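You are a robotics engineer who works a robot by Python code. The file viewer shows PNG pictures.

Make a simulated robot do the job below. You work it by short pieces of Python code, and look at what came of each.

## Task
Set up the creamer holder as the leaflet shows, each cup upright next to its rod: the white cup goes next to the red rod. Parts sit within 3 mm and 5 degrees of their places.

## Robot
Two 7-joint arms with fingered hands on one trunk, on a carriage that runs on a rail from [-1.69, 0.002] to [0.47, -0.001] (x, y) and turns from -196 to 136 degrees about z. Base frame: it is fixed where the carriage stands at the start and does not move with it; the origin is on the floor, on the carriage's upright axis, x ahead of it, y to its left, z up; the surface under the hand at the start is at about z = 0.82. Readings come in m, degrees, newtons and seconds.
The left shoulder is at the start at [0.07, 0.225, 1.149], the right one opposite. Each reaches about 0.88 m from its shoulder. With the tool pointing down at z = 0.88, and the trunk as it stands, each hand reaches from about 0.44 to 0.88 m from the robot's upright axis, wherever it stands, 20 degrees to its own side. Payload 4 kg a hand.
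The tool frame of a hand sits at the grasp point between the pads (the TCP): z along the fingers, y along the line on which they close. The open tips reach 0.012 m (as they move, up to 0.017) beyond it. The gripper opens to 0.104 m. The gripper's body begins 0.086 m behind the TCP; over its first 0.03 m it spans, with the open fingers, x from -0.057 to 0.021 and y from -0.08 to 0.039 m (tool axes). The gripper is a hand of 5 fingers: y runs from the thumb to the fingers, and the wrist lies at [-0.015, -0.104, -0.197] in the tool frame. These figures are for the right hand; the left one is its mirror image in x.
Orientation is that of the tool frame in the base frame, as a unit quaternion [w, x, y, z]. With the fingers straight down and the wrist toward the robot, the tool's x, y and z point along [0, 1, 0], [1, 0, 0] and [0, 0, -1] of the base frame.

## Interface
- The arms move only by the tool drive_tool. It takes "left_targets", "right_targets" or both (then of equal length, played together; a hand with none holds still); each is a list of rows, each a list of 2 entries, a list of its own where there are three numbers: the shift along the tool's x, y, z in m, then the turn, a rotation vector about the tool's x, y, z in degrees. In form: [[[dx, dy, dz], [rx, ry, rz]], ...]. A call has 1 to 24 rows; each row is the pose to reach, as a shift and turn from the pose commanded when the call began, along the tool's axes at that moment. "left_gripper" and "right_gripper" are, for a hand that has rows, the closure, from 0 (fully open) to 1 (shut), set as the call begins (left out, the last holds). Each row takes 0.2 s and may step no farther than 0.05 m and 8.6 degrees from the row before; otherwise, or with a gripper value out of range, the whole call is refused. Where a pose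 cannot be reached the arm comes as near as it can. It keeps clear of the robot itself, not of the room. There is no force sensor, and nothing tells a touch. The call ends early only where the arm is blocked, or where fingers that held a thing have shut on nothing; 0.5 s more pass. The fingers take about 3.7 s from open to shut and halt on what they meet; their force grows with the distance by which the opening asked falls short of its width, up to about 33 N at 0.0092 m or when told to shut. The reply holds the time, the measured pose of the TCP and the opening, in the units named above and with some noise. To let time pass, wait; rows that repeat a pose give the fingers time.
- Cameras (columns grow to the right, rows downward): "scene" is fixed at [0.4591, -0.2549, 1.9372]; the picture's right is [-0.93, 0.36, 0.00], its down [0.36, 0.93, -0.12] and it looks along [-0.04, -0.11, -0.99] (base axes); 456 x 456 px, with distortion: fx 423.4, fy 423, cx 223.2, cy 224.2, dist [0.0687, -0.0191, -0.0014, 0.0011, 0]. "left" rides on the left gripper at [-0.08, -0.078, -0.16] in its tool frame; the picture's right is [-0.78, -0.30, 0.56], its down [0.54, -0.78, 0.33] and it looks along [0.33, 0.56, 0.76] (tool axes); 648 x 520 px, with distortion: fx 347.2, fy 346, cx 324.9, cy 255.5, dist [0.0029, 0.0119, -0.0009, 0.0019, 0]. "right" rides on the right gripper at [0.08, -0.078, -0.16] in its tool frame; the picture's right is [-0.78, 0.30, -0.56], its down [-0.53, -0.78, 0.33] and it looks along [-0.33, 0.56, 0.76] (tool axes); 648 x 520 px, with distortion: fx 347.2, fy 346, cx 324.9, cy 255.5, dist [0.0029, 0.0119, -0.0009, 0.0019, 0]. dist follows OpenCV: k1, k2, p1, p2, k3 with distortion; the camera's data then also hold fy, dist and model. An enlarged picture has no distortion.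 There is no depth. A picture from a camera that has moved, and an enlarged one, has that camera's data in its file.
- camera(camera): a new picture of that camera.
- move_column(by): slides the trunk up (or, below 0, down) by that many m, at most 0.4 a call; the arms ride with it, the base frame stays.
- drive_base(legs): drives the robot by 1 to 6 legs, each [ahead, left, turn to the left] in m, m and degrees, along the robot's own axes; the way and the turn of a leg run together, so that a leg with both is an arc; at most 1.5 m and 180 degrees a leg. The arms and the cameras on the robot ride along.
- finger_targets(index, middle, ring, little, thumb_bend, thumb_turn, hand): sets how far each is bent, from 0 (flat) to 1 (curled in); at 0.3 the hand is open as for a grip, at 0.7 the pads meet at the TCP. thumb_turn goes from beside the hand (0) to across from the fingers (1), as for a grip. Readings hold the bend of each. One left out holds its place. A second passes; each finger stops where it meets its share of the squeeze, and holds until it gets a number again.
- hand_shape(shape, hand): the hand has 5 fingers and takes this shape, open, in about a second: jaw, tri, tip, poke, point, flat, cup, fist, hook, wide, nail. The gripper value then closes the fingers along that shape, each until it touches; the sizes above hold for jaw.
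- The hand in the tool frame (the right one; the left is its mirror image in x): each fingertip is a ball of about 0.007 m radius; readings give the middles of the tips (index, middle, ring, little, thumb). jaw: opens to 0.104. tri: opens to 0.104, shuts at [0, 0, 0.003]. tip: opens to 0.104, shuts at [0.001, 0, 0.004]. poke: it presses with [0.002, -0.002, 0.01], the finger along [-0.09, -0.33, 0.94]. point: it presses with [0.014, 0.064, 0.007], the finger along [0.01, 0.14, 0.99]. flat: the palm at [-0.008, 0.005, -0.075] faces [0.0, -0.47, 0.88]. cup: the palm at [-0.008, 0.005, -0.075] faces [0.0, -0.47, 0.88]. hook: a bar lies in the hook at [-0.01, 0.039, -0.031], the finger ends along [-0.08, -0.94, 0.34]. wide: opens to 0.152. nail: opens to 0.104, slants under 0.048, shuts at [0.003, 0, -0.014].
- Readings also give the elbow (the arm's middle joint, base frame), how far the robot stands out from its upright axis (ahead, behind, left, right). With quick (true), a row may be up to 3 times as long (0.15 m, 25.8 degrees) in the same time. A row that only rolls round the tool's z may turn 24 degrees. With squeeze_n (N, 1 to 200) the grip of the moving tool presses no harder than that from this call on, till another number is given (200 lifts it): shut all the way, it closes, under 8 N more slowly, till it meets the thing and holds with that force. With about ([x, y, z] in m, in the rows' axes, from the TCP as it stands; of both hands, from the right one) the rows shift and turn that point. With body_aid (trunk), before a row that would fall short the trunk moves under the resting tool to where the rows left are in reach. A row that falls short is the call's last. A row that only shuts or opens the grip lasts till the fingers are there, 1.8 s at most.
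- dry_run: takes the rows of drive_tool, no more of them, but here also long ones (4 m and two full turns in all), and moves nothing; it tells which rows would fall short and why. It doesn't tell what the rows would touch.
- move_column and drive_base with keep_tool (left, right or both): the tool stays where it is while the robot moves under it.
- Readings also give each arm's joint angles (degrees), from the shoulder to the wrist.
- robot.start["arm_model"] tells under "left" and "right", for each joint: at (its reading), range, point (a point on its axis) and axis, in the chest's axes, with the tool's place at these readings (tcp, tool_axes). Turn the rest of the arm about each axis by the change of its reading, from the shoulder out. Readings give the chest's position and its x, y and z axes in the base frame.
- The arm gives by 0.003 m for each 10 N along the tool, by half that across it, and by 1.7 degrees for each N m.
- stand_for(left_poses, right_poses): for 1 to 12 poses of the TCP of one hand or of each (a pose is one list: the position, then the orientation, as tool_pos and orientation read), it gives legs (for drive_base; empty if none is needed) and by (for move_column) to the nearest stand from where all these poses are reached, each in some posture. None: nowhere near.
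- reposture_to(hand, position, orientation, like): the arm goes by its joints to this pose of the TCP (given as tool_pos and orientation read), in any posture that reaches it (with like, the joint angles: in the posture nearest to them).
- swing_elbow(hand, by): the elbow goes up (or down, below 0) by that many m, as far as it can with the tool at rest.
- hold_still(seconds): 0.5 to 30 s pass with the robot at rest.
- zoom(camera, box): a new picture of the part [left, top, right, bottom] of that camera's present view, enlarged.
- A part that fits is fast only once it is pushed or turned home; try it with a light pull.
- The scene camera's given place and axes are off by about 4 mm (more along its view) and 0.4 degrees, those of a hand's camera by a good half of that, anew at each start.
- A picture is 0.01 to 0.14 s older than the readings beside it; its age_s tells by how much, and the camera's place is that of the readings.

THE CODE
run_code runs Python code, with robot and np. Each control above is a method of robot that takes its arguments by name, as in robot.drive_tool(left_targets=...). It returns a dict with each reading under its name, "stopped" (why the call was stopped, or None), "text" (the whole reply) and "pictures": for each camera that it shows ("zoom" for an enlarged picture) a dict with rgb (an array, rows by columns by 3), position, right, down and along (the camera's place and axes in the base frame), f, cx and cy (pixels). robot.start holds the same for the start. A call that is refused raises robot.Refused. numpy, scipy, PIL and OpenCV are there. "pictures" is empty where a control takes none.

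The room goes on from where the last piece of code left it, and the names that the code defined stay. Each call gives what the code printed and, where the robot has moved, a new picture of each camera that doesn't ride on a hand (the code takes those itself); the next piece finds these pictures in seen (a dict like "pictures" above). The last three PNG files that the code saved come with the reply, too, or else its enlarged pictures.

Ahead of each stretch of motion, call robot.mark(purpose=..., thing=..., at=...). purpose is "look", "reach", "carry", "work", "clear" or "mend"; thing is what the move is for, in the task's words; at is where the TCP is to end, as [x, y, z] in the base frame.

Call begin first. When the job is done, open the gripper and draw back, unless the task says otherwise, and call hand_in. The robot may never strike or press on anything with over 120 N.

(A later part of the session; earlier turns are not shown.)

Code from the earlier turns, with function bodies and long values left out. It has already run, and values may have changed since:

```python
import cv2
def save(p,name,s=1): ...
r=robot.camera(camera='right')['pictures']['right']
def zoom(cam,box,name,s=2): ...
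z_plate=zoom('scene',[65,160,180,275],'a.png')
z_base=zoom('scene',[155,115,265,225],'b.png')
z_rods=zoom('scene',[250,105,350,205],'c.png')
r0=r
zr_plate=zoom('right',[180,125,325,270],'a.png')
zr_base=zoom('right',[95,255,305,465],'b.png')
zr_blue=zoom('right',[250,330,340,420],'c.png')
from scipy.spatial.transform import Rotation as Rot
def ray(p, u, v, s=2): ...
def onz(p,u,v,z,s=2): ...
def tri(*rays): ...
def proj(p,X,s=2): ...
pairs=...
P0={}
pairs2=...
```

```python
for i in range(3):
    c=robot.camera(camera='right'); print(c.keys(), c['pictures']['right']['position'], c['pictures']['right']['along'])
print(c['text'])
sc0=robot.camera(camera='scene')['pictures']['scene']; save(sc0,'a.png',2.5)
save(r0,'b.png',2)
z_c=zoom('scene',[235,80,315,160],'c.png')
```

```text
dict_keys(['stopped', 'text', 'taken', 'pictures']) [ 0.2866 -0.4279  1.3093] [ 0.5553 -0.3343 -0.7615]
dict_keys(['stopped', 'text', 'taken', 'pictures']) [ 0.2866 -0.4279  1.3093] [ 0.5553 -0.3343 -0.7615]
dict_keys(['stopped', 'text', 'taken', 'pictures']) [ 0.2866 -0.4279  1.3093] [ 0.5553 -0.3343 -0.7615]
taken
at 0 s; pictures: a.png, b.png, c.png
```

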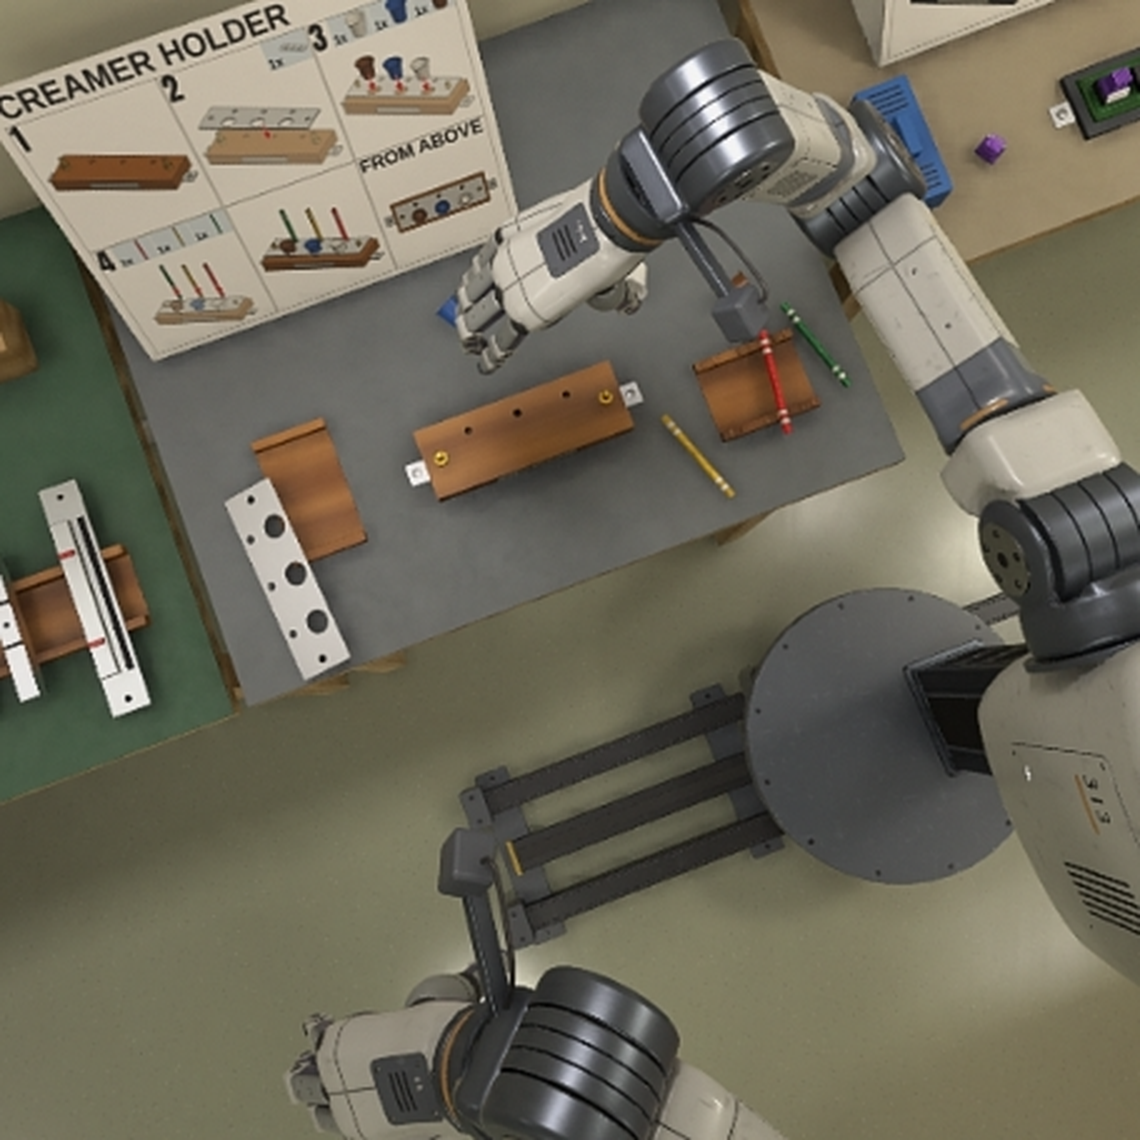

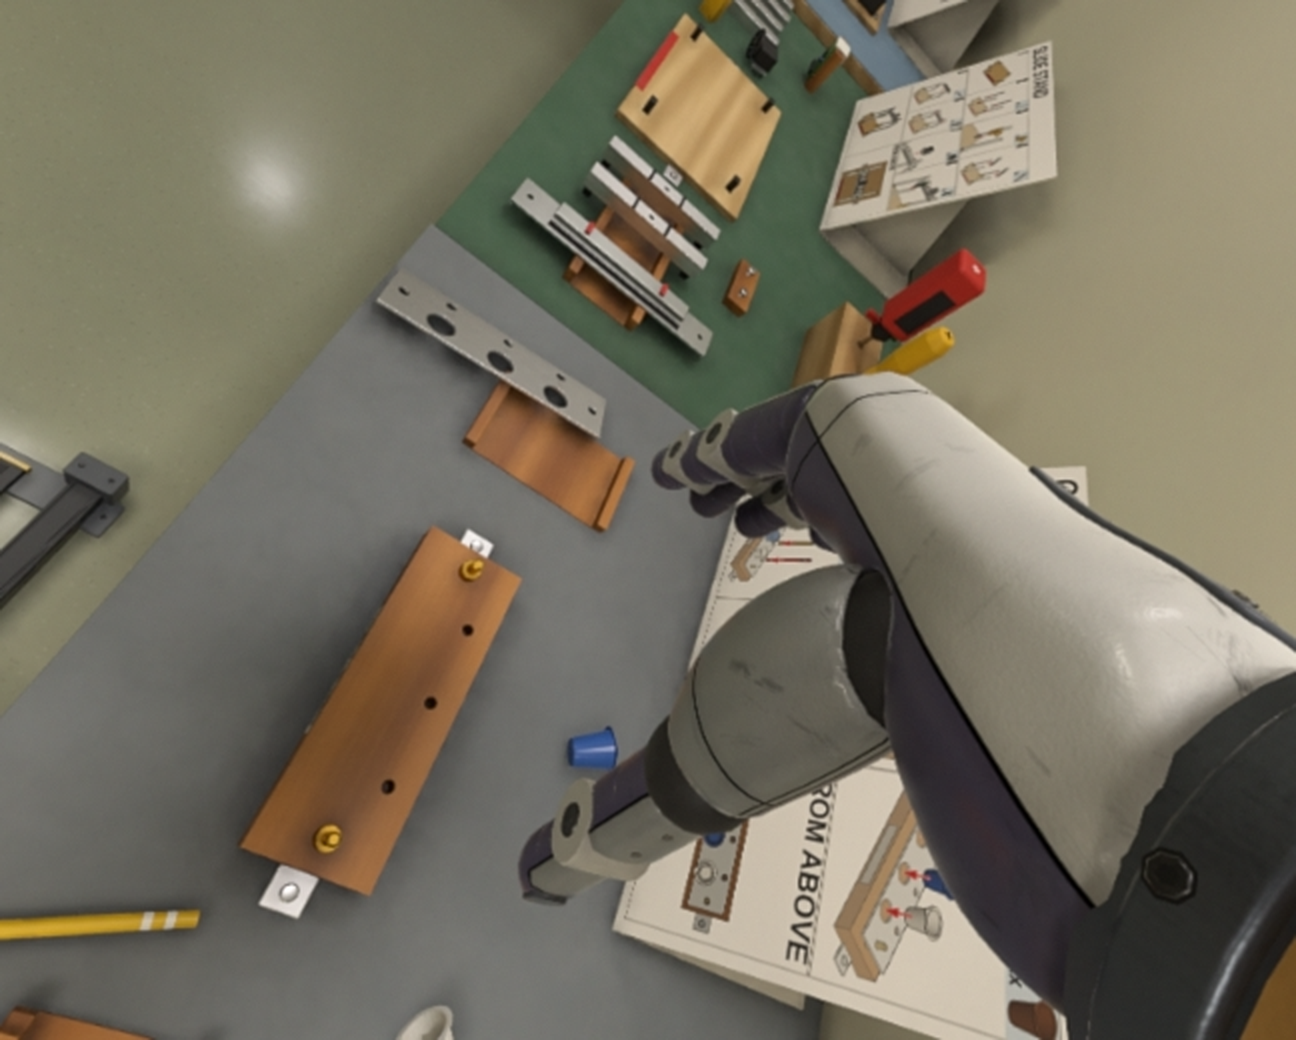

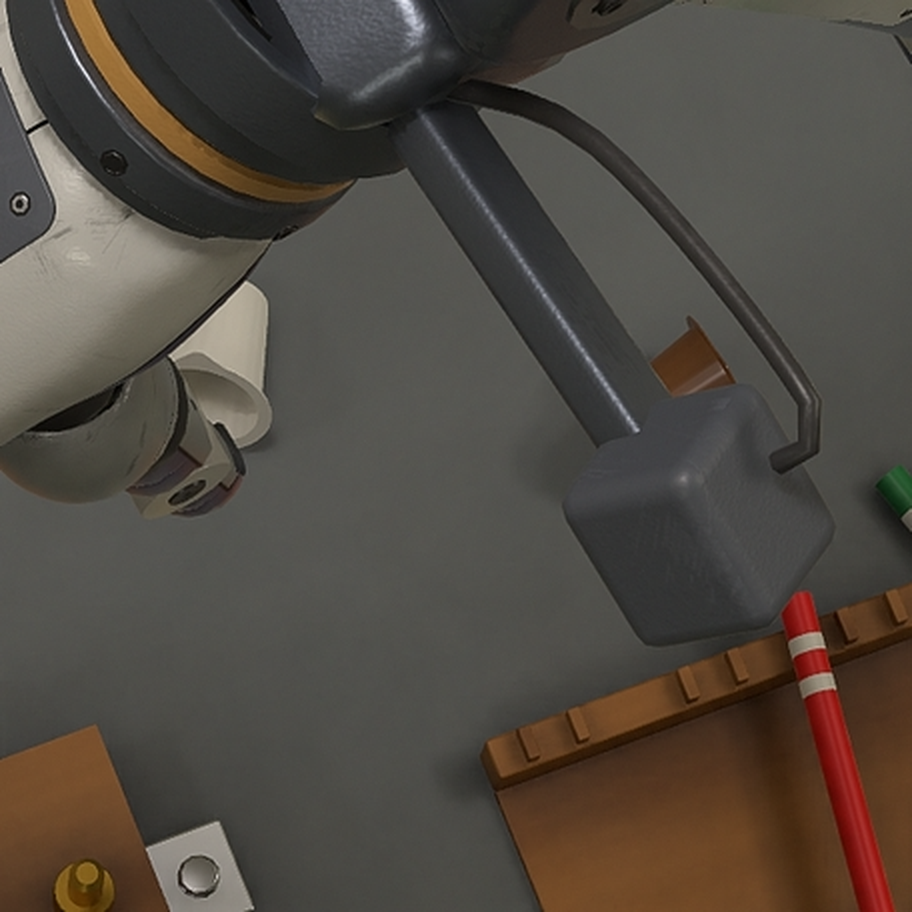

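```python
print('leaflet BR',tri(ray(sc0,524,236,2.5),ray(r0,613,929)), onz(r0,613,929,0.822))
print('leaflet BL',onz(sc0,155,360,0.822,2.5))
print('leaf brown cup icon',tri(ray(sc0,440,0,2.5),ray(r0,1040,1022)))
print('leaf white cup p3',tri(ray(sc0,421,68,2.5),ray(r0,925,922)))
for n,uv in dict(fl=(248,705),fr=(903,457),br=(712,0),nleaf=(880,63)).items(): print(n,onz(sc0,*uv,0.82,2.5))
for n,uv,zz in [('y1',(146,560),.824),('y2',(393,848),.824),('g1',(577,155),.824),('g2',(811,446),.824),('r1',(502,250),.85),('r2',(596,617),.85)]: print(n,onz(z_rods,*uv,zz))
for n,uv,zz in [('wb',(240,300),.83),('wm',(220,398),.836),('bm',(716,360),.836)]: print(n,onz(z_c,*uv,zz))
for n,uv,zz in [('blb',(537,531),.83),('blm',(762,515),.836),('f1',(752,380),.836),('b1',(537,450),.83),('b2',(540,614),.83),('t1',(755,402),.836),('t2',(765,632),.836)]: print(n,onz(zr_blue,*uv,zz))
AM=robot.start['arm_model']
def fk(h,q,full=False):
    m=AM[h];R=np.eye(3);t=np.zeros(3);pts=[];axs=[]
    for i in range(7):
        a=np.array(m['axis'][i]);a=a/np.linalg.norm(a);p=np.array(m['point'][i])
        pts.append(R@p+t);axs.append(R@a)
        th=np.radians(q[i]-m['at'][i]);K=np.array([[0,-a[2],a[1]],[a[2],0,-a[0]],[-a[1],a[0],0]])
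        Ri=np.eye(3)+np.sin(th)*K+(1-np.cos(th))*K@K
        t=R@(p-Ri@p)+t;R=R@Ri
    P=R@np.array(m['tcp'])+t;Rt=R@np.array(m['tool_axes']).T
    return (P,Rt,np.array(pts),np.array(axs)) if full else (P,Rt)
for h in ('left','right'):
    P,R,pts,axs=fk(h,[0]*7,True);print(h,P,R,pts,axs,sep='\n')
```

```text
leaflet BR (array([ 0.3205, -0.7197,  0.8371]), [0.0004, 0.0004]) [ 0.3213 -0.7294  0.822 ]
leaflet BL [ 0.7383 -0.7363  0.822 ]
leaf brown cup icon (array([ 0.3416, -0.8538,  1.0526]), [0.0008, 0.0008])
leaf white cup p3 (array([ 0.375 , -0.8361,  0.9948]), [0.0025, 0.0025])
fl [ 0.7676 -0.3534  0.82  ]
fr [ 0.0292 -0.3508  0.82  ]
br [ 0.0281 -0.9028  0.82  ]
nleaf [-0.1163 -0.7668  0.82  ]
y1 [ 0.2497 -0.4819  0.824 ]
y2 [ 0.2143 -0.3765  0.824 ]
g1 [ 0.0846 -0.5504  0.824 ]
g2 [ 0.0542 -0.4435  0.824 ]
r1 [ 0.1245 -0.5249  0.85  ]
r2 [ 0.1406 -0.4149  0.85  ]
wb [ 0.2143 -0.6446  0.83  ]
wm [ 0.2289 -0.6218  0.836 ]
bm [ 0.1161 -0.5885  0.836 ]
blb [ 0.4144 -0.6477  0.83  ]
blm [ 0.4276 -0.6744  0.836 ]
f1 [ 0.4426 -0.6666  0.836 ]
b1 [ 0.4234 -0.6437  0.83  ]
b2 [ 0.4054 -0.6521  0.83  ]
t1 [ 0.4402 -0.6681  0.836 ]
t2 [ 0.4145 -0.6803  0.836 ]
left
[ 0.0347  0.2098 -0.8804]
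[[ 0.      0.7987 -0.6018]
 [ 1.     -0.0001 -0.0001]
 [-0.0002 -0.6018 -0.7987]]
[[ 0.07    0.155   0.    ]
 [ 0.07    0.225   0.    ]
 [ 0.07    0.225  -0.1019]
 [ 0.09    0.225  -0.34  ]
 [ 0.07    0.2249 -0.4424]
 [ 0.07    0.2249 -0.66  ]
 [ 0.07    0.2249 -0.715 ]]
[[ 0.     -1.      0.    ]
 [ 1.      0.      0.    ]
 [-0.0001  0.0001  1.    ]
 [ 0.0001 -1.      0.0001]
 [ 0.      0.0001  1.    ]
 [-0.     -1.      0.0002]
 [-0.0001  0.0001  1.    ]]
right
[ 0.0347 -0.21   -0.8805]
[[-0.0001  0.7986 -0.6018]
 [ 1.      0.0001 -0.0001]
 [-0.     -0.6018 -0.7986]]
[[ 0.07   -0.155   0.    ]
 [ 0.07   -0.225   0.    ]
 [ 0.07   -0.225  -0.102 ]
 [ 0.09   -0.225  -0.3401]
 [ 0.07   -0.225  -0.4425]
 [ 0.0699 -0.225  -0.6601]
 [ 0.0699 -0.225  -0.7151]]
[[ 0.     -1.      0.    ]
 [-1.      0.     -0.    ]
 [ 0.     -0.     -1.    ]
 [ 0.     -1.     -0.    ]
 [-0.     -0.     -1.    ]
 [ 0.0001 -1.     -0.0001]
 [-0.0001  0.0001 -1.    ]]
at 0 s; pictures: none, as the robot has not moved
```

```python
def Rz(d): return Rot.from_euler('z',d,degrees=True).as_matrix()
def unit(v): v=np.array(v,float); return v/np.linalg.norm(v)
def frame_yz(y,z):
    z=unit(z);y=np.array(y,float);y=unit(y-z*(y@z));return np.array([np.cross(y,z),y,z]).T
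Z0={h:fk(h,[0]*7,True) for h in ('left','right')}
def rotm(a,th):
    K=np.array([[0,-a[2],a[1]],[a[2],0,-a[0]],[-a[1],a[0],0]]);return np.eye(3)+np.sin(th)*K+(1-np.cos(th))*K@K
def ik_all(h,P,R,stand,n=48):
    # analytic IK over the swivel angle; stand=(x,heading,chest z)
    C=np.array([stand[0],0,stand[2]]);Rc=Rz(stand[1]);P=Rc.T@(np.array(P)-C);R=Rc.T@R
    P0_,R0_,pts,axs=Z0[h];sg=1 if h=='left' else -1
    S=pts[1];W0=pts[5];E0=pts[3];Rh=R@R0_.T;W=P+Rh@(W0-P0_)
    d=np.linalg.norm(W-S);a=np.linalg.norm(E0-S);b=np.linalg.norm(W0-E0)
    c=(d*d-a*a-b*b)/(2*a*b)
    if abs(c)>1: return []
    q4=np.arccos(c)+np.arctan2(.02,.34)+np.arctan2(.02,.32)
    R4=rotm([0,-1,0],q4);w=unit(E0+R4@(W0-E0)-S);u=unit(W-S)
    Ra=rotm(unit(np.cross(w,u)),np.arccos(np.clip(w@u,-1,1)));out=[];rg=np.array(AM[h]['range'])
    for ps in np.linspace(0,2*np.pi,n,endpoint=False):
        Rs=rotm(u,ps)@Ra;e=Rot.from_matrix(Rs).as_euler('YXZ',degrees=True)
        Rw=(Rs@R4).T@Rh;f=Rot.from_matrix(Rw).as_euler('ZYZ',degrees=True)
        E=S+Rs@(E0-S)
        for ee in (e,np.array([e[0]+180,180-e[1],e[2]+180])):
            for ff in (f,np.array([f[0]+180,-f[1],f[2]+180])):
                q=np.array([-ee[0],sg*ee[1],sg*ee[2],np.degrees(q4),sg*ff[0],-ff[1],sg*ff[2]]);q=(q+180)%360-180
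                m=np.minimum(q-rg[:,0],rg[:,1]-q).min()
                if m>0: out.append((m,q,Rc@E+C,Rc@W+C,E))
    return out
def best(h,P,R,stand,sign=None,n=36):
    sg=1 if h=='left' else -1
    o=[s for s in ik_all(h,P,R,stand,n) if (s[2][2]>0.93 or s[2][1]>-0.2) and (sg*s[4][1]>0.22 or s[4][0]>0.25) and (sign is None or s[1][5]*sign>0)]
    return max(o,key=lambda s:s[0]) if o else (-1,np.zeros(7),np.zeros(3),np.zeros(3),None)
s=best('right',[0.366,-0.5066,1.15],frame_yz([1,0,0],[0,0,-1]),(0,0,1.1486),-1);print(s, fk('right',s[1]))
def lean_pose(h,m,phi):
    # hand leans toward horizontal direction m by phi, index side away from m
    m=unit([m[0],m[1],0]);z=-(np.sin(np.radians(phi))*m+np.cos(np.radians(phi))*np.array([0,0,1.]))
    x=-m if h=='right' else m
    return frame_yz([x[1],-x[0],0],z)
tasks={}
tasks['plate pick L']=('left',[.672,-.46,.836],frame_yz([.085,-.996,0],[-.29,-.025,-.956]))
tasks['plate put L']=('left',[.397,-.506,.855],frame_yz([-1,.015,0],[0,0,-1]))
for h in ('left','right'):
    H=h[0].upper()
    tasks['blue pick '+H]=(h,[.423,-.665,.834],lean_pose(h,[.44,-.9],20))
    tasks['white pick '+H]=(h,[.224,-.63,.834],lean_pose(h,[.54,.84],20))
    tasks['brown pick '+H]=(h,[.126,-.586,.834],lean_pose(h,[-.98,-.19],20))
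    tasks['cup put '+H]=(h,[.397,-.506,.865],lean_pose(h,[0,1],57))
for st in [(0.4,-90,1.15),(0.4,-90,1.3),(0.3,-90,1.3),(0.3,-70,1.3),(0.47,-90,1.3)]:
    print(st)
    for k,(h,P,R) in tasks.items():
        a=best(h,P,R,st,1);b=best(h,P,R,st,-1)
        print('  %-14s'%k,'+ %3d'%a[0],a[1].round(),' - %3d'%b[0],b[1].round())
```

```text
(np.float64(32.53656235521544), array([ 70.9325, 109.2862, -39.6664, 111.4634, 103.4488, -80.4665,   8.7041]), array([-0.0198, -0.5502,  1.1959]), array([ 0.2615, -0.5216,  1.3472]), array([-0.0198, -0.5502,  0.0473])) (array([ 0.366 , -0.5066,  0.0014]), array([[ 0.0001,  1.    , -0.    ],
       [ 1.    , -0.0001, -0.0001],
       [-0.0001, -0.    , -1.    ]]))
(0.4, -90, 1.15)
  plate pick L   +  16 [  -2.   36.    4.  128. -141.   80. -149.]  -  16 [  3.  10.  17. 128.  28. -95.   8.]
  plate put L    +  30 [  90.   29. -107.   94.  -68.   41.  141.]  -  49 [ 66.  29. -74.  94.  89. -63. -33.]
  blue pick L    +  33 [ 77.  11. -86.  35. -58.  65. 135.]  -  33 [ 77.  11. -86.  35. 122. -65. -45.]
  white pick L   +  -1 [0. 0. 0. 0. 0. 0. 0.]  -  -1 [0. 0. 0. 0. 0. 0. 0.]
  brown pick L   +  -1 [0. 0. 0. 0. 0. 0. 0.]  -  -1 [0. 0. 0. 0. 0. 0. 0.]
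  cup put L      +   6 [  99.  -17. -132.   98. -112.  104.   48.]  -   6 [  99.  -17. -132.   98.   68. -104. -132.]
  blue pick R    +  -1 [0. 0. 0. 0. 0. 0. 0.]  -  -1 [0. 0. 0. 0. 0. 0. 0.]
  white pick R   +  17 [  95.    4. -130.   60.  -85.   95.    1.]  -  -1 [0. 0. 0. 0. 0. 0. 0.]
  brown pick R   +  18 [  94.   62. -120.   95.  -87.   23. -153.]  -  48 [ 63.  64. -78.  95.  81. -38.  25.]
  cup put R      +   6 [  99.  -16. -133.   99. -112.  104.   49.]  -   6 [  99.  -16. -133.   99.   68. -104. -131.]
(0.4, -90, 1.3)
  plate pick L   +  16 [ -11.   32.   -5.  110. -148.   54. -155.]  -  33 [-10.  16.   7. 110.  30. -63.   8.]
  plate put L    +  42 [  40.   19.  -56.   80. -110.   66.  129.]  -  48 [ 59.  25. -87.  80.  91. -47. -47.]
  blue pick L    +  -1 [0. 0. 0. 0. 0. 0. 0.]  -  -1 [0. 0. 0. 0. 0. 0. 0.]
  white pick L   +  -1 [0. 0. 0. 0. 0. 0. 0.]  -  -1 [0. 0. 0. 0. 0. 0. 0.]
  brown pick L   +  -1 [0. 0. 0. 0. 0. 0. 0.]  -  -1 [0. 0. 0. 0. 0. 0. 0.]
  cup put L      +   8 [  70.  -14. -135.   77. -135.  106.   43.]  -   8 [  70.  -14. -135.   77.   45. -106. -137.]
  blue pick R    +  -1 [0. 0. 0. 0. 0. 0. 0.]  -  -1 [0. 0. 0. 0. 0. 0. 0.]
  white pick R   +  21 [  69.   -1. -112.   33. -112.   93.   -6.]  -  12 [  47.  -10.  -26.   33.  -22. -102.  151.]
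  brown pick R   +  15 [  18.    8.   16.   79. -144.   73.  156.]  -  65 [ 49.  54. -78.  79.  83. -24.  12.]
  cup put R      +   9 [  70.  -14. -135.   78. -135.  106.   44.]  -   9 [  70.  -14. -135.   78.   45. -106. -136.]
(0.3, -90, 1.3)
  plate pick L   +  30 [  -2.   68.  -31.  102. -133.   26. -136.]  -  42 [-10.  24.  17. 102.  45. -62.  -3.]
  plate put L    +  50 [ 61.  38. -89.  84. -79.  46. 121.]  -  59 [ 53.  37. -77.  84.  93. -53. -58.]
  blue pick L    +  -1 [0. 0. 0. 0. 0. 0. 0.]  -  -1 [0. 0. 0. 0. 0. 0. 0.]
  white pick L   +  10 [  60.  -12.  -98.   45. -153.   78.  -41.]  -  11 [ 56. -11. -89.  45.  18. -80. 136.]
  brown pick L   +  -1 [0. 0. 0. 0. 0. 0. 0.]  -  -1 [0. 0. 0. 0. 0. 0. 0.]
  cup put L      +  22 [  6.   4. -49.  92. 123.  92. -24.]  -  15 [  6.   4. -49.  92. -57. -92. 156.]
  blue pick R    +  -1 [0. 0. 0. 0. 0. 0. 0.]  -  -1 [0. 0. 0. 0. 0. 0. 0.]
  white pick R   +  -1 [0. 0. 0. 0. 0. 0. 0.]  -  -1 [0. 0. 0. 0. 0. 0. 0.]
  brown pick R   +  38 [  57.   46.  -91.   84. -126.   23. -130.]  -  60 [ 48.  45. -77.  84.  55. -29.  41.]
  cup put R      +   4 [ 35. -19. -87.  54. 159. 110.   4.]  -   3 [  45.  -19. -101.   54.   -0. -112. -166.]
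(0.3, -70, 1.3)
  plate pick L   +  37 [  56.   50.  -91.   89. -126.   24. -135.]  -  54 [ 18.  32. -27.  89.  48. -53.   9.]
  plate put L    +  31 [ 65.   8. -93.  61. -72.  55. 109.]  -  31 [ 65.   8. -93.  61. 108. -55. -71.]
  blue pick L    +  -1 [0. 0. 0. 0. 0. 0. 0.]  -  -1 [0. 0. 0. 0. 0. 0. 0.]
  white pick L   +  -1 [0. 0. 0. 0. 0. 0. 0.]  -  -1 [0. 0. 0. 0. 0. 0. 0.]
  brown pick L   +  -1 [0. 0. 0. 0. 0. 0. 0.]  -  -1 [0. 0. 0. 0. 0. 0. 0.]
  cup put L      +   9 [ 36.  -2. -91.  77. 155. 101.  -6.]  -  11 [  59.   -9. -121.   77.   11. -104. -160.]
  blue pick R    +  -1 [0. 0. 0. 0. 0. 0. 0.]  -  -1 [0. 0. 0. 0. 0. 0. 0.]
  white pick R   +  22 [  74.   17. -119.   54.  -97.   93.   13.]  -   7 [  36.  -15.   17.   54.  -61. -104.  141.]
  brown pick R   +  31 [  -0.   60.  -25.   98. -131.   31. -140.]  -  46 [ 47.  73. -90.  98.  24. -16.  87.]
  cup put R      +   8 [  73.  -11. -136.   74. -119.  106.   52.]  -   8 [  73.  -11. -136.   74.   61. -106. -128.]
(0.47, -90, 1.3)
  plate pick L   +   4 [  -7.   27.  -13.  113. -160.   58. -147.]  -  30 [-10.  11.  -1. 113.  19. -64.  15.]
  plate put L    +  35 [  47.   12.  -66.   74. -108.   60.  135.]  -  38 [ 58.  15. -85.  74.  86. -48. -42.]
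  blue pick L    +  -1 [0. 0. 0. 0. 0. 0. 0.]  -  -1 [0. 0. 0. 0. 0. 0. 0.]
  white pick L   +  -1 [0. 0. 0. 0. 0. 0. 0.]  -  -1 [0. 0. 0. 0. 0. 0. 0.]
  brown pick L   +  -1 [0. 0. 0. 0. 0. 0. 0.]  -  -1 [0. 0. 0. 0. 0. 0. 0.]
  cup put L      +   3 [  56.  -18. -117.   61. -157.  111.   26.]  -   3 [  56.  -18. -117.   61.   23. -111. -154.]
  blue pick R    +  -1 [0. 0. 0. 0. 0. 0. 0.]  -  -1 [0. 0. 0. 0. 0. 0. 0.]
  white pick R   +  25 [  72.    9. -116.   44. -110.   89.   -5.]  -  15 [  41.   -7.   -9.   44.  -38. -100.  140.]
  brown pick R   +  27 [  71.   56. -114.   71.  -34.   15.  144.]  -  69 [ 33.  52. -50.  71.  90. -36. -10.]
  cup put R      +  16 [ 13.   5. -57.  89. 129.  99. -19.]  -  10 [ 13.   5. -57.  89. -51. -99. 161.]
at 0 s; pictures: none, as the robot has not moved
```

```python
import time,itertools
def ik_fast(h,P,R,stand,n=36,sign=None):
    C=np.array([stand[0],0,stand[2]]);Rc=Rz(stand[1]);P=Rc.T@(np.array(P)-C);R=Rc.T@R
    P0_,R0_,pts,axs=Z0[h];sg=1 if h=='left' else -1
    S=pts[1];W0=pts[5];E0=pts[3];Rh=R@R0_.T;W=P+Rh@(W0-P0_)
    d=np.linalg.norm(W-S);a=np.linalg.norm(E0-S);b=np.linalg.norm(W0-E0)
    c=(d*d-a*a-b*b)/(2*a*b)
    if abs(c)>1: return None
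    q4=np.arccos(c)+np.arctan2(.02,.34)+np.arctan2(.02,.32)
    R4=rotm([0,-1,0],q4);w=unit(E0+R4@(W0-E0)-S);u=unit(W-S)
    Ra=rotm(unit(np.cross(w,u)),np.arccos(np.clip(w@u,-1,1)));rg=np.array(AM[h]['range'])
    ps=np.linspace(0,2*np.pi,n,endpoint=False)
    Rs=Rot.from_rotvec(ps[:,None]*u).as_matrix()@Ra
    e=Rot.from_matrix(Rs).as_euler('YXZ',degrees=True)
    f=Rot.from_matrix(np.transpose(Rs@R4,(0,2,1))@Rh).as_euler('ZYZ',degrees=True)
    E=S+Rs@(E0-S);Q=[];EE=[]
    for ee in (e,e*[1,-1,1]+180):
        for ff in (f,f*[1,-1,1]+[180,0,180]):
            Q.append(np.c_[ee*[-1,sg,sg],np.full(n,np.degrees(q4)),ff*[sg,-1,sg]]);EE.append(E)
    Q=(np.vstack(Q)+180)%360-180;EE=np.vstack(EE)
    m=np.minimum(Q-rg[:,0],rg[:,1]-Q).min(1);Ew=EE@Rc.T+C
    ok=((Ew[:,2]>0.93)|(Ew[:,1]>-0.2))&((sg*EE[:,1]>0.22)|(EE[:,0]>0.25))
    if sign: ok&=Q[:,5]*sign>0
    m=np.where(ok,m,-99)
    return m,Q,Ew,Rc@W+C
def marg(h,P,R,st,sign=None):
    o=ik_fast(h,P,R,st,sign=sign)
    if o is None: return -99,np.zeros(7)
    i=o[0].argmax();return o[0][i],o[1][i]
stands=[(x,hd,z) for x in np.arange(-0.13,0.48,0.1).round(2) for hd in range(-160,1,10) for z in (1.0,1.15,1.3)]
for h in ('left','right'):
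    H=h[0].upper()
    for n,x in (('white',.342),('blue',.397),('brown',.452)): tasks[n+' put '+H]=(h,[x,-.506,.865],lean_pose(h,[0,1],57))
t=time.time();M={}
for k,(h,P,R) in tasks.items():
    for sgn in (1,-1): M[k,sgn]=np.array([marg(h,P,R,st,sgn)[0] for st in stands])
print(time.time()-t)
for n in ('white','blue','brown'):
  for H in 'LR':
    for sgn in (1,-1):
        a,b=M[n+' pick '+H,sgn],M[n+' put '+H,sgn];m=np.minimum(a,b);i=m.argmax();st=stands[i]
        print(n,H,sgn,'both %.0f'%m[i],np.array(st),marg(*tasks[n+' pick '+H],st,sgn)[1].round(),marg(*tasks[n+' put '+H],st,sgn)[1].round(),'| pick %.0f'%a.max(),np.array(stands[a.argmax()]),'put %.0f'%b.max(),np.array(stands[b.argmax()]))
```

```text
2.38728928565979
white L 1 both 25 [  0.07 -70.     1.15] [  84.    2. -106.   75. -135.   75.  -50.] [ 12.   5. -39. 113. 137.  84. -58.] | pick 41 [ -0.13 -70.     1.  ] put 34 [  0.07 -80.     1.3 ]
white L -1 both 41 [ -0.13 -90.     1.3 ] [ 40.  46. -63.  81.  16. -61. 113.] [-13.  18.   9. 101. -32. -44. 129.] | pick 56 [ -0.13 -80.     1.3 ] put 43 [ -0.13 -60.     1.15]
white R 1 both 27 [  0.47 -70.     1.3 ] [  75.   41. -119.   71. -107.   87.   10.] [-13.   9. -23. 108. 119.  88. -25.] | pick 51 [0.17 0.   1.3 ] put 29 [  0.47 -60.     1.3 ]
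white R -1 both 24 [0.47 0.   1.3 ] [ -9.  14. 114.  83. -37. -88. 104.] [   6.   72. -115.  119.   32.  -91.  -68.] | pick 42 [0.47 0.   1.15] put 24 [0.47 0.   1.3 ]
blue L 1 both 29 [   0.27 -120.      1.3 ] [ 35.  61. -55.  54. -54.  58. 117.] [-22.   6. -11. 113. 117.  85. -24.] | pick 65 [   0.37 -140.      1.3 ] put 37 [  0.17 -90.     1.3 ]
blue L -1 both 23 [   0.17 -110.      1.3 ] [ 41.  37.  -4.  28.  72. -86. -75.] [-24.   0.   1. 114. -61. -64. 146.] | pick 63 [   0.47 -130.      1.3 ] put 48 [ -0.13 -60.     1.15]
blue R 1 both 23 [  0.47 -40.     1.3 ] [  60.   63. -111.   39.  -23.   79.   73.] [-30.   0.   1. 117. 117.  90. -19.] | pick 44 [  0.27 -10.     1.15] put 25 [  0.47 -60.     1.3 ]
blue R -1 both 22 [0.47 0.   1.3 ] [ -36.   72.  -80.   26. -137.  -93. -138.] [  21.   73. -121.  121.   38.  -93.  -72.] | pick 36 [  0.27 -20.     1.3 ] put 22 [0.47 0.   1.3 ]
brown L 1 both 25 [  -0.13 -140.      1.3 ] [  52.   82. -105.   66.  -60.   81.   39.] [ -21.    2.  105.   81. -132.   28. -143.] | pick 51 [  -0.13 -160.      1.3 ] put 35 [  0.17 -90.     1.3 ]
brown L -1 both 36 [  -0.03 -150.      1.3 ] [  34.   86.  -89.   73.  124.  -77. -134.] [ -23.   76. -104.   93.   -3.  -79.  -72.] | pick 38 [  -0.03 -150.      1.3 ] put 52 [ -0.13 -60.     1.15]
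brown R 1 both 17 [  0.47 -50.     1.3 ] [ -0.  97. -85.  83.  77.  38.  53.] [-15.   2. -15. 107. 114.  98. -20.] | pick 54 [  0.47 -70.     1.3 ] put 20 [0.47 0.   1.3 ]
brown R -1 both 16 [0.37 0.   1.3 ] [ 116.  120.  103.   67.  -63.  -83. -114.] [  53.   69. -131.  118.   57.  -99.  -85.] | pick 69 [  0.47 -90.     1.3 ] put 20 [0.47 0.   1.3 ]
at 0 s; pictures: none, as the robot has not moved
```

```python
def pose_of(rd,h):
    q=rd[h+'_orientation'];return np.array(rd[h+'_tool_pos']),Rot.from_quat([q[1],q[2],q[3],q[0]]).as_matrix()
Pr,Rr=pose_of(robot.start,'right')
def tool_on_x(p,u,v,x,P,R,s=2):
    o,d=ray(p,u,v,s);o=R.T@(o-P);d=R.T@d;return o+d*(x-o[0])/d[0]
for n,uv,x in [('PIP',(715,438),.02),('DIP',(677,452),.016),('tip',(668,472),.006),('IP',(570,820),.01),('ttip',(545,875),0),('tMCP',(690,765),0)]:
    print(n,tool_on_x(r0,*uv,x,Pr,Rr))
print(proj(r0,Pr+np.array(robot.start['right_fingertips'])@Rr.T))
zoom('right',[310,170,430,290],'a.png');zoom('right',[240,350,360,470],'b.png')
tasks['plate pick R']=('right',[.672,-.46,.836],frame_yz([-.085,.996,0],[-.29,-.025,-.956]))
tasks['plate put R']=('right',[.397,-.506,.855],frame_yz([1,-.015,0],[0,0,-1]))
for x in (0.1,0.15,0.2,0.25,0.3):
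  for hd in (-20,0,15):
    for z in (1.15,1.25,1.35):
        a=marg(*tasks['plate pick R'],(x,hd,z),-1);b=marg(*tasks['plate put R'],(x,hd,z),-1)
        if min(a[0],b[0])>15: print(x,hd,z,round(a[0]),a[1].round(),round(b[0]),b[1].round())
```

```text
PIP [ 0.02    0.0306 -0.0467]
DIP [ 0.016   0.0438 -0.0198]
tip [0.006  0.0554 0.0036]
IP [ 0.01   -0.0555 -0.0211]
ttip [ 0.     -0.0641  0.0019]
tMCP [ 0.     -0.041  -0.0429]
[[669.7774 464.7906]
 [710.9442 492.4173]
 [754.5218 516.2332]
 [827.0511 524.8131]
 [554.3792 849.5411]]
0.15 15 1.15 22 [  90.   74. -120.   52.  140.  -93. -106.] 17 [-49.  10.  84. 126.  76. -83. -30.]
0.15 15 1.25 22 [  57.   65.  -87.   37.  133.  -93. -113.] 26 [-40.   3.  76. 118.  66. -78. -44.]
0.2 0 1.25 26 [  72.   52. -108.   43.  138.  -88. -110.] 22 [-43.  12.  60. 122.  66. -72. -39.]
0.2 15 1.25 28 [  41.   76.  -71.   56.  129.  -87. -108.] 20 [-39.  -3.  84. 117.  69. -82. -52.]
0.2 15 1.35 28 [  40.   59.  -79.   30.  134.  -86. -121.] 20 [-43.  -3.  70. 104.  70. -64. -60.]
0.25 -20 1.25 22 [  76.   24. -118.   30.  142.  -92. -113.] 21 [-24.  16.  44. 123.  56. -84. -41.]
0.25 0 1.25 29 [  63.   63.  -91.   60.  126.  -86. -103.] 22 [-43.   5.  68. 122.  69. -78. -48.]
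0.25 0 1.35 31 [  53.   50.  -90.   38.  128.  -84. -115.] 25 [-39.   2.  60. 108.  66. -67. -60.]
0.3 -20 1.25 29 [  75.   38. -109.   53.  131.  -86. -105.] 20 [-32.  14.  50. 124.  62. -83. -47.]
0.3 -20 1.35 22 [  64.   23. -117.   24.  142.  -86. -120.] 32 [-29.   9.  45. 110.  58. -73. -60.]
0.3 0 1.25 33 [  56.   72.  -85.   72.  124.  -82. -101.] 22 [-42.  -1.  76. 120.  73. -83. -57.]
0.3 0 1.35 37 [  47.   60.  -85.   55.  125.  -78. -111.] 21 [-45.   0.  62. 107.  73. -65. -66.]
at 0 s; pictures: a.png, b.png
```

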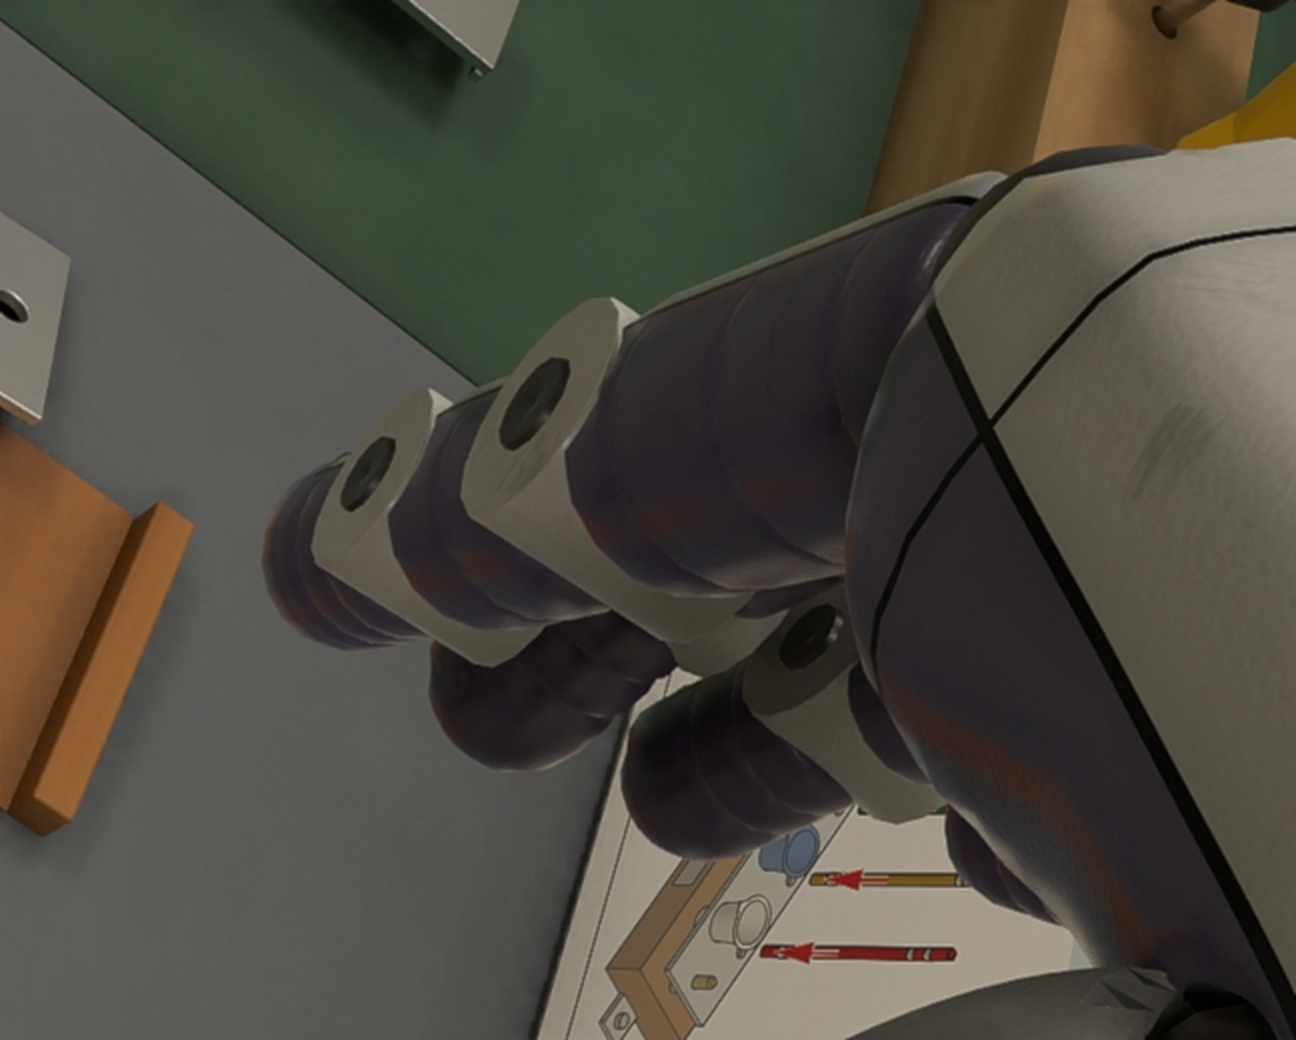

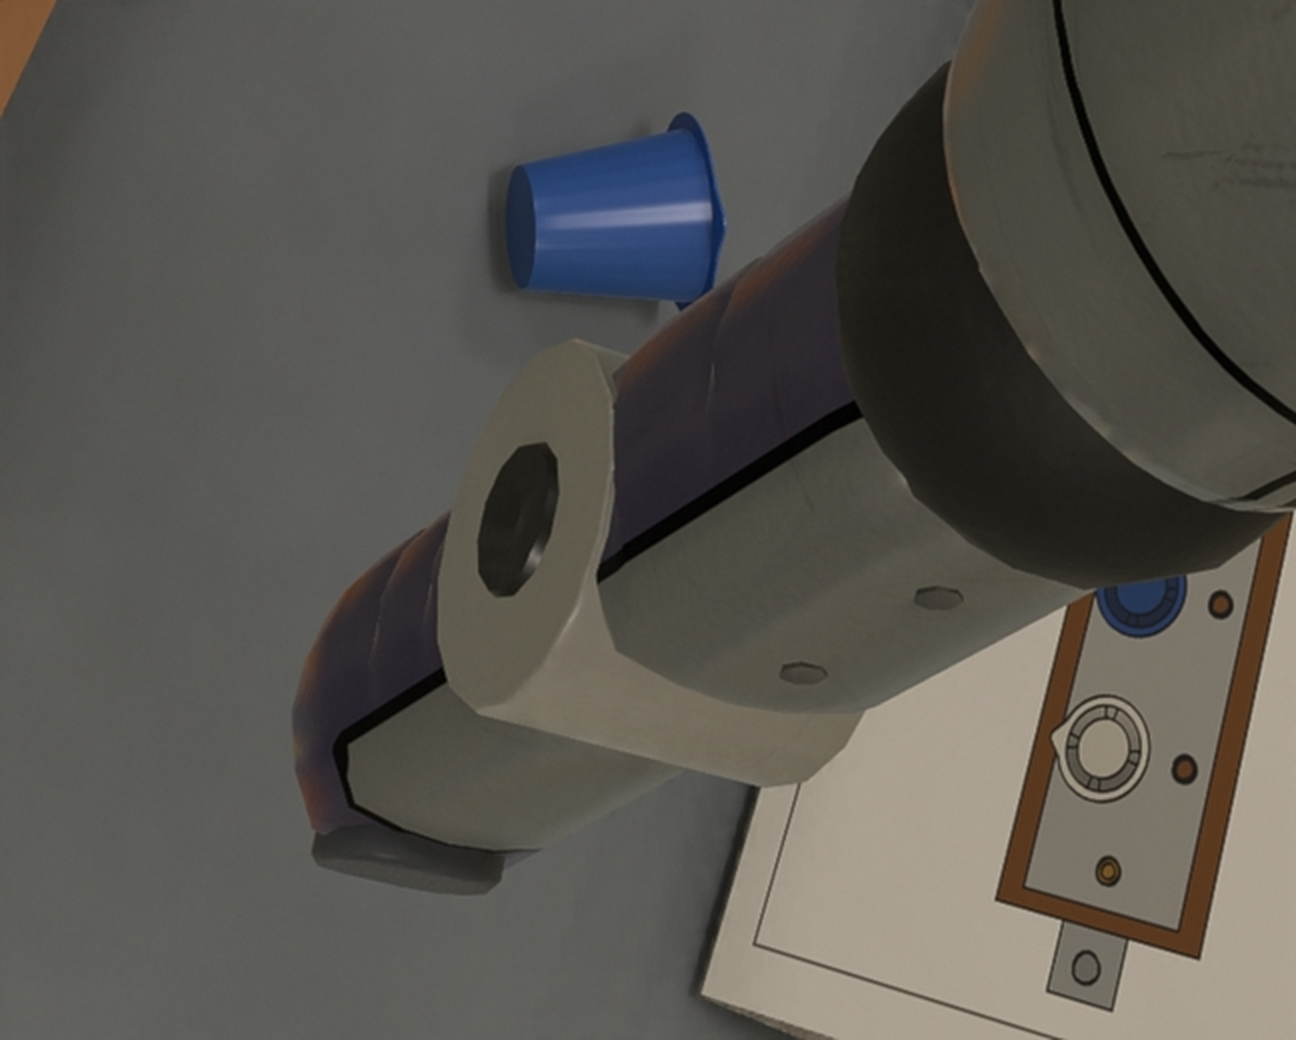

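```python
def lean2(h,m,phi,side):
    R=lean_pose(h,m,phi)
    return R if side=='B' else R@np.diag([-1,-1,1.])
stands=[(x,hd,z) for x in np.arange(-0.33,0.48,0.1).round(2) for hd in range(-180,41,10) for z in (1.1,1.25,1.4)]
SA=np.array(stands)
def scan(h,P,R,sgn):
    o=[marg(h,P,R,st,sgn) for st in stands];return np.array([a[0] for a in o]),np.array([a[1] for a in o])
cups={'white':([.224,-.63,.834],[.54,.84],.342),'blue':([.423,-.665,.834],[.44,-.9],.397),'brown':([.126,-.586,.834],[-.98,-.19],.452)}
for n,(P,m,x) in cups.items():
  for side,phi in (('B',22),('A',45)):
    if n=='blue' and side=='A': continue
    for h in ('left','right'):
      for sgn in (1,-1):
        a,qa=scan(h,P,lean2(h,m,phi,side),sgn);b,qb=scan(h,[x,-.506,.865],lean2(h,[0,1],77-phi,side),sgn)
        mm=np.minimum(a,b);i=mm.argmax()
        print(n,side,h,sgn,'both %.0f'%mm[i],SA[i],qa[i].round(),qb[i].round(),'| pick %.0f'%a.max(),SA[a.argmax()],'put %.0f'%b.max(),SA[b.argmax()])
```

```text
white B left 1 both 32 [  -0.33 -130.      1.4 ] [-17.  72. -65.  45. 128.  16.  60.] [-34.  25.  63.  40.  -6.   8. 121.] | pick 43 [  -0.33 -130.      1.1 ] put 42 [  -0.33 -110.      1.4 ]
white B left -1 both 57 [ -0.33 -90.     1.25] [ 26.  51. -24.  68.  30. -48.  73.] [ -9.  37.  23.  84.   3. -33. 106.] | pick 70 [  -0.33 -100.      1.25] put 61 [ -0.33 -80.     1.25]
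white B right 1 both 43 [ 0.17 30.    1.4 ] [ -20.   70. -104.   58.   -2.   36.  -21.] [  -1.   70.  -88.   94. -117.   72.   91.] | pick 61 [  0.47 -20.     1.4 ] put 50 [ 0.17 40.    1.4 ]
white B right -1 both 34 [ 0.47 10.    1.4 ] [-26.  11. 109.  56. -22. -74. 127.] [-16.  59. -94.  96.  33. -78. -71.] | pick 48 [ 0.47 20.    1.1 ] put 50 [ 0.17 40.    1.4 ]
white A left 1 both 51 [   0.07 -120.      1.4 ] [  0.  44. -11.  57. -62.  57.  16.] [ 11.  84. -85.  93.  68.  29. -48.] | pick 70 [   0.37 -140.      1.4 ] put 70 [ -0.03 -90.     1.4 ]
white A left -1 both 42 [   0.47 -130.      1.4 ] [  24.   24.  -35.   55.   93.  -27. -129.] [-10.  24. -18. 102.  11. -38. -35.] | pick 60 [   0.27 -110.      1.25] put 61 [  0.07 -80.     1.4 ]
white A right 1 both 38 [  0.47 -50.     1.4 ] [ -28.   64.  -28.   85.  125.   34. -100.] [ 16.  81. -91. 105. 109.  33. -85.] | pick 41 [-0.33 30.    1.1 ] put 55 [   0.47 -100.      1.4 ]
white A right -1 both 58 [-0.23 20.    1.4 ] [ 19.  70. -84.  65.  20. -57.  90.] [  6.  73. -55.  79.   1. -41.  75.] | pick 70 [  0.47 -80.     1.4 ] put 69 [-0.23 10.    1.4 ]
blue B left 1 both 28 [   0.27 -140.      1.4 ] [  0.  48.  13.  30. -79.  73.  99.] [-32.  10.  -1. 100. 126.  85.  -0.] | pick 64 [   0.27 -130.      1.25] put 39 [   0.17 -100.      1.4 ]
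blue B left -1 both 25 [   0.47 -180.      1.4 ] [ -21.   69.  -91.   41. -102.  -67. -117.] [  36.   58. -120.   99.   55.  -90.  -89.] | pick 60 [   0.47 -120.      1.25] put 66 [ -0.33 -70.     1.1 ]
blue B right 1 both 21 [ 0.07 20.    1.1 ] [  69.  111. -118.   43.   -9.   86.   92.] [-25. 124. -31. 123. -86.  88.  68.] | pick 43 [  0.27 -10.     1.25] put 51 [ 0.17 40.    1.4 ]
blue B right -1 both 21 [ 0.07 20.    1.1 ] [  13.  103. -110.   43. -141.  -90. -106.] [ -25.  124.  -31.  123.   94.  -88. -112.] | pick 34 [  0.27 -20.     1.25] put 51 [ 0.17 40.    1.4 ]
brown B left 1 both 30 [  -0.23 -130.      1.25] [ 71.  25. 117.  63.  58.  85. -25.] [ -35.   16.   88.   74. -134.   27. -125.] | pick 48 [   0.07 -170.      1.4 ] put 44 [  -0.23 -110.      1.4 ]
brown B left -1 both 38 [   0.07 -160.      1.4 ] [  12.   70.  -69.   52.  126.  -76. -134.] [ -18.   61. -102.   83.   10.  -77.  -76.] | pick 38 [   0.07 -160.      1.4 ] put 71 [ -0.33 -80.     1.1 ]
brown B right 1 both 29 [-0.23 40.    1.1 ] [128.  69.  80. 115. 134.  70. 102.] [ 80.  41. 112.  37.  20.  86.  -7.] | pick 67 [  0.37 -60.     1.4 ] put 51 [ 0.27 40.    1.4 ]
brown B right -1 both 35 [-0.03 40.    1.4 ] [ -29.   53. -112.   72.  -22.  -74.  -94.] [  29.   64. -106.   48.   94.  -78. -132.] | pick 69 [  0.27 -80.     1.4 ] put 51 [ 0.27 40.    1.4 ]
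brown A left 1 both 32 [   0.37 -180.      1.4 ] [  48.   55. -109.   58. -108.   83.  -76.] [127. 113. 113.  94. 112.  83. -52.] | pick 42 [   0.17 -180.      1.4 ] put 69 [   0.07 -100.      1.4 ]
brown A left -1 both 32 [   0.37 -180.      1.4 ] [  48.   55. -109.   58.   72.  -83.  104.] [127. 113. 113.  94. -68. -83. 128.] | pick 57 [  -0.33 -140.      1.4 ] put 60 [  0.17 -90.     1.4 ]
brown A right 1 both 36 [-0.33 20.    1.1 ] [  37.  111. -101.   66.   17.   79.  -11.] [ 92.  13. 104.  63. 108.  35.  98.] | pick 47 [ -0.23 -10.     1.25] put 45 [-0.33 30.    1.1 ]
brown A right -1 both 28 [-0.13 10.    1.25] [ -35.   95.  -68.   68. -136.  -84.  130.] [  5.  25.  24.  96.   2. -67. -21.] | pick 28 [-0.13 10.    1.25] put 71 [-0.13 10.    1.4 ]
at 0 s; pictures: none, as the robot has not moved
```

```python
T={'ppick':([.670,-.433,.836],frame_yz([-.085,.996,0],[-.29,-.025,-.956])),'pput':([.4245,-.506,.855],frame_yz([1,-.015,0],[0,0,-1])),
'bpick':([.423,-.665,.834],lean2('right',[.44,-.9],20,'B')),'bput':([.397,-.506,.865],lean2('right',[0,1],57,'B'))}
zs=(1.1,1.17,1.24,1.31,1.38)
for hd in (0,10,20,30):
  for x in (0.1,0.15,0.2,0.25,0.3):
    print(hd,x,*[k+str([max(-1,int(marg('right',*T[k],(x,hd,z),-1)[0])) for z in zs]) for k in T])
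```

```text
0 0.1 ppick[4, -1, -1, -1, -1] pput[17, 21, 27, 35, 39] bpick[25, 33, 33, -1, -1] bput[10, 0, 5, 10, 16]
0 0.15 ppick[18, 21, 21, -1, -1] pput[13, 17, 23, 32, 35] bpick[28, 24, 33, 27, -1] bput[15, 2, 7, 12, 17]
0 0.2 ppick[23, 27, 28, 28, -1] pput[11, 15, 21, 30, 30] bpick[28, 21, 29, 34, -1] bput[9, 0, 8, 13, 18]
0 0.25 ppick[22, 29, 31, 34, 34] pput[8, 14, 20, 25, 26] bpick[27, 27, 24, 31, -1] bput[1, 3, 6, 15, 20]
0 0.3 ppick[24, 29, 34, 38, 39] pput[6, 15, 21, 23, 24] bpick[27, 29, 18, 27, -1] bput[-1, 3, 4, 16, 21]
10 0.1 ppick[15, 16, -1, -1, -1] pput[17, 20, 26, 33, 32] bpick[27, 23, 30, -1, -1] bput[19, 5, 5, 17, 23]
10 0.15 ppick[19, 23, 26, 20, -1] pput[14, 17, 24, 28, 29] bpick[27, 30, 24, 20, -1] bput[12, 9, 6, 15, 24]
10 0.2 ppick[22, 28, 31, 30, 21] pput[11, 17, 23, 25, 25] bpick[27, 29, 19, 27, -1] bput[4, 13, 8, 14, 24]
10 0.25 ppick[25, 31, 33, 35, 37] pput[6, 17, 22, 19, 21] bpick[25, 26, 18, 29, -1] bput[-1, 7, 10, 16, 25]
10 0.3 ppick[27, 34, 36, 38, 41] pput[4, 19, 7, 13, 19] bpick[21, 23, 23, 27, -1] bput[-1, 3, 13, 18, 26]
20 0.1 ppick[15, 18, 19, -1, -1] pput[19, 20, 29, 27, 28] bpick[24, 26, 26, -1, -1] bput[16, 23, 10, 19, 24]
20 0.15 ppick[22, 24, 27, 27, -1] pput[15, 20, 24, 23, 24] bpick[21, 21, 24, -1, -1] bput[9, 16, 14, 21, 26]
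20 0.2 ppick[24, 25, 32, 31, 31] pput[9, 13, 20, 19, 21] bpick[14, 16, 23, -1, -1] bput[2, 11, 13, 23, 28]
20 0.25 ppick[26, 28, 24, 35, 37] pput[6, 5, 3, 7, 14] bpick[10, 12, 20, -1, -1] bput[-1, 6, 11, 25, 30]
20 0.3 ppick[28, 31, 20, 27, 41] pput[4, 2, -1, 2, 15] bpick[8, 12, 19, -1, -1] bput[-1, 3, 8, 27, 33]
30 0.1 ppick[17, 20, 21, -1, -1] pput[21, 21, 25, 24, 25] bpick[17, 20, -1, -1, -1] bput[14, 21, 31, 28, 34]
30 0.15 ppick[21, 24, 27, 27, -1] pput[15, 14, 20, 20, 22] bpick[12, 15, -1, -1, -1] bput[8, 15, 25, 31, 36]
30 0.2 ppick[24, 26, 19, 31, 32] pput[9, 8, 14, 14, 21] bpick[9, 11, -1, -1, -1] bput[2, 11, 21, 33, 38]
30 0.25 ppick[26, 29, 19, 23, 37] pput[4, 3, 0, 9, 16] bpick[6, 11, -1, -1, -1] bput[-1, 7, 18, 31, 41]
30 0.3 ppick[21, 25, 21, 19, 26] pput[-1, -1, -1, 5, 10] bpick[4, 9, -1, -1, -1] bput[-1, 5, 6, 29, 43]
at 0 s; pictures: none, as the robot has not moved
```

```python
def show(rd,h='right'):
    print('t',rd['time_s'],'stopped',rd['stopped'])
    for k in ('tool_pos','orientation','finger_gap','bend','fingertips','joint angles','elbow'): print(' ',k,rd[h+'_'+k])
    print('  base',rd['robot x, y, heading'],'chest',rd['chest position'])
rd0=robot.start
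robot.mark(purpose='reach',thing='plate',at=[0.67,-0.433,0.836])
rd=robot.drive_base(legs=[[0.2,0,10]]);print(rd['text'][:300]);show(rd)
rd=robot.move_column(by=0.15,keep_tool='right');show(rd)
r1=robot.camera(camera='right')['pictures']['right'];save(r1,'a.png',2);rd1=rd
z_cups=zoom('scene',[235,80,315,160],'b.png')
z_blue=zoom('scene',[150,85,226,161],'c.png')
```

```text
time_s: 2.2
left_tool_pos: [0.8198, 0.0002, 1.2443]
left_orientation: [0.0, 0.643, 0.766, 0.0]
left_finger_gap: 0.1037
left_shape: jaw
left_bend: [0.3, 0.3, 0.3, 0.3, 0.3, 0.97]
left_fingertips: [[-0.0058, 0.0574, 0.0032], [0.0113, 0.0583, 0.0036], [0.0284, 0.0606, -0.0003], [0.0432, 0.0573, -0.0188
t 2.2 stopped None
  tool_pos [0.6434, -0.4368, 1.1515]
  orientation [0.001, 0.644, 0.765, 0.0]
  finger_gap 0.1037
  bend [0.3, 0.3, 0.3, 0.3, 0.3, 0.97]
  fingertips [[0.0065, 0.058, 0.0032], [-0.0112, 0.059, 0.0035], [-0.0283, 0.0592, 0.0005], [-0.0428, 0.0573, -0.0191], [0.0, -0.0586, 0.0017]]
  joint angles [2.9, 75.9, 51.8, 111.5, 84.9, -109.7, 10.8]
  elbow [0.3759, -0.534, 1.0826]
  base [0.1944, 0.0014, 10.0] chest [0.1944, -0.0009, 1.1483]
t 4.9 stopped None
  tool_pos [0.6439, -0.4364, 1.1498]
  orientation [0.001, 0.643, 0.766, 0.0]
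  finger_gap 0.1037
  bend [0.3, 0.3, 0.3, 0.3, 0.3, 0.97]
  fingertips [[0.0065, 0.058, 0.0032], [-0.0112, 0.059, 0.0035], [-0.0283, 0.0592, 0.0005], [-0.0428, 0.0573, -0.0191], [0.0, -0.0586, 0.0017]]
  joint angles [-8.0, 52.1, 52.7, 121.8, 68.1, -104.0, 0.0]
  elbow [0.3379, -0.4847, 1.1057]
  base [0.1946, 0.0014, 10.0] chest [0.1958, -0.0003, 1.3004]
at 5 s; pictures: scene, a.png, b.png, c.png
```

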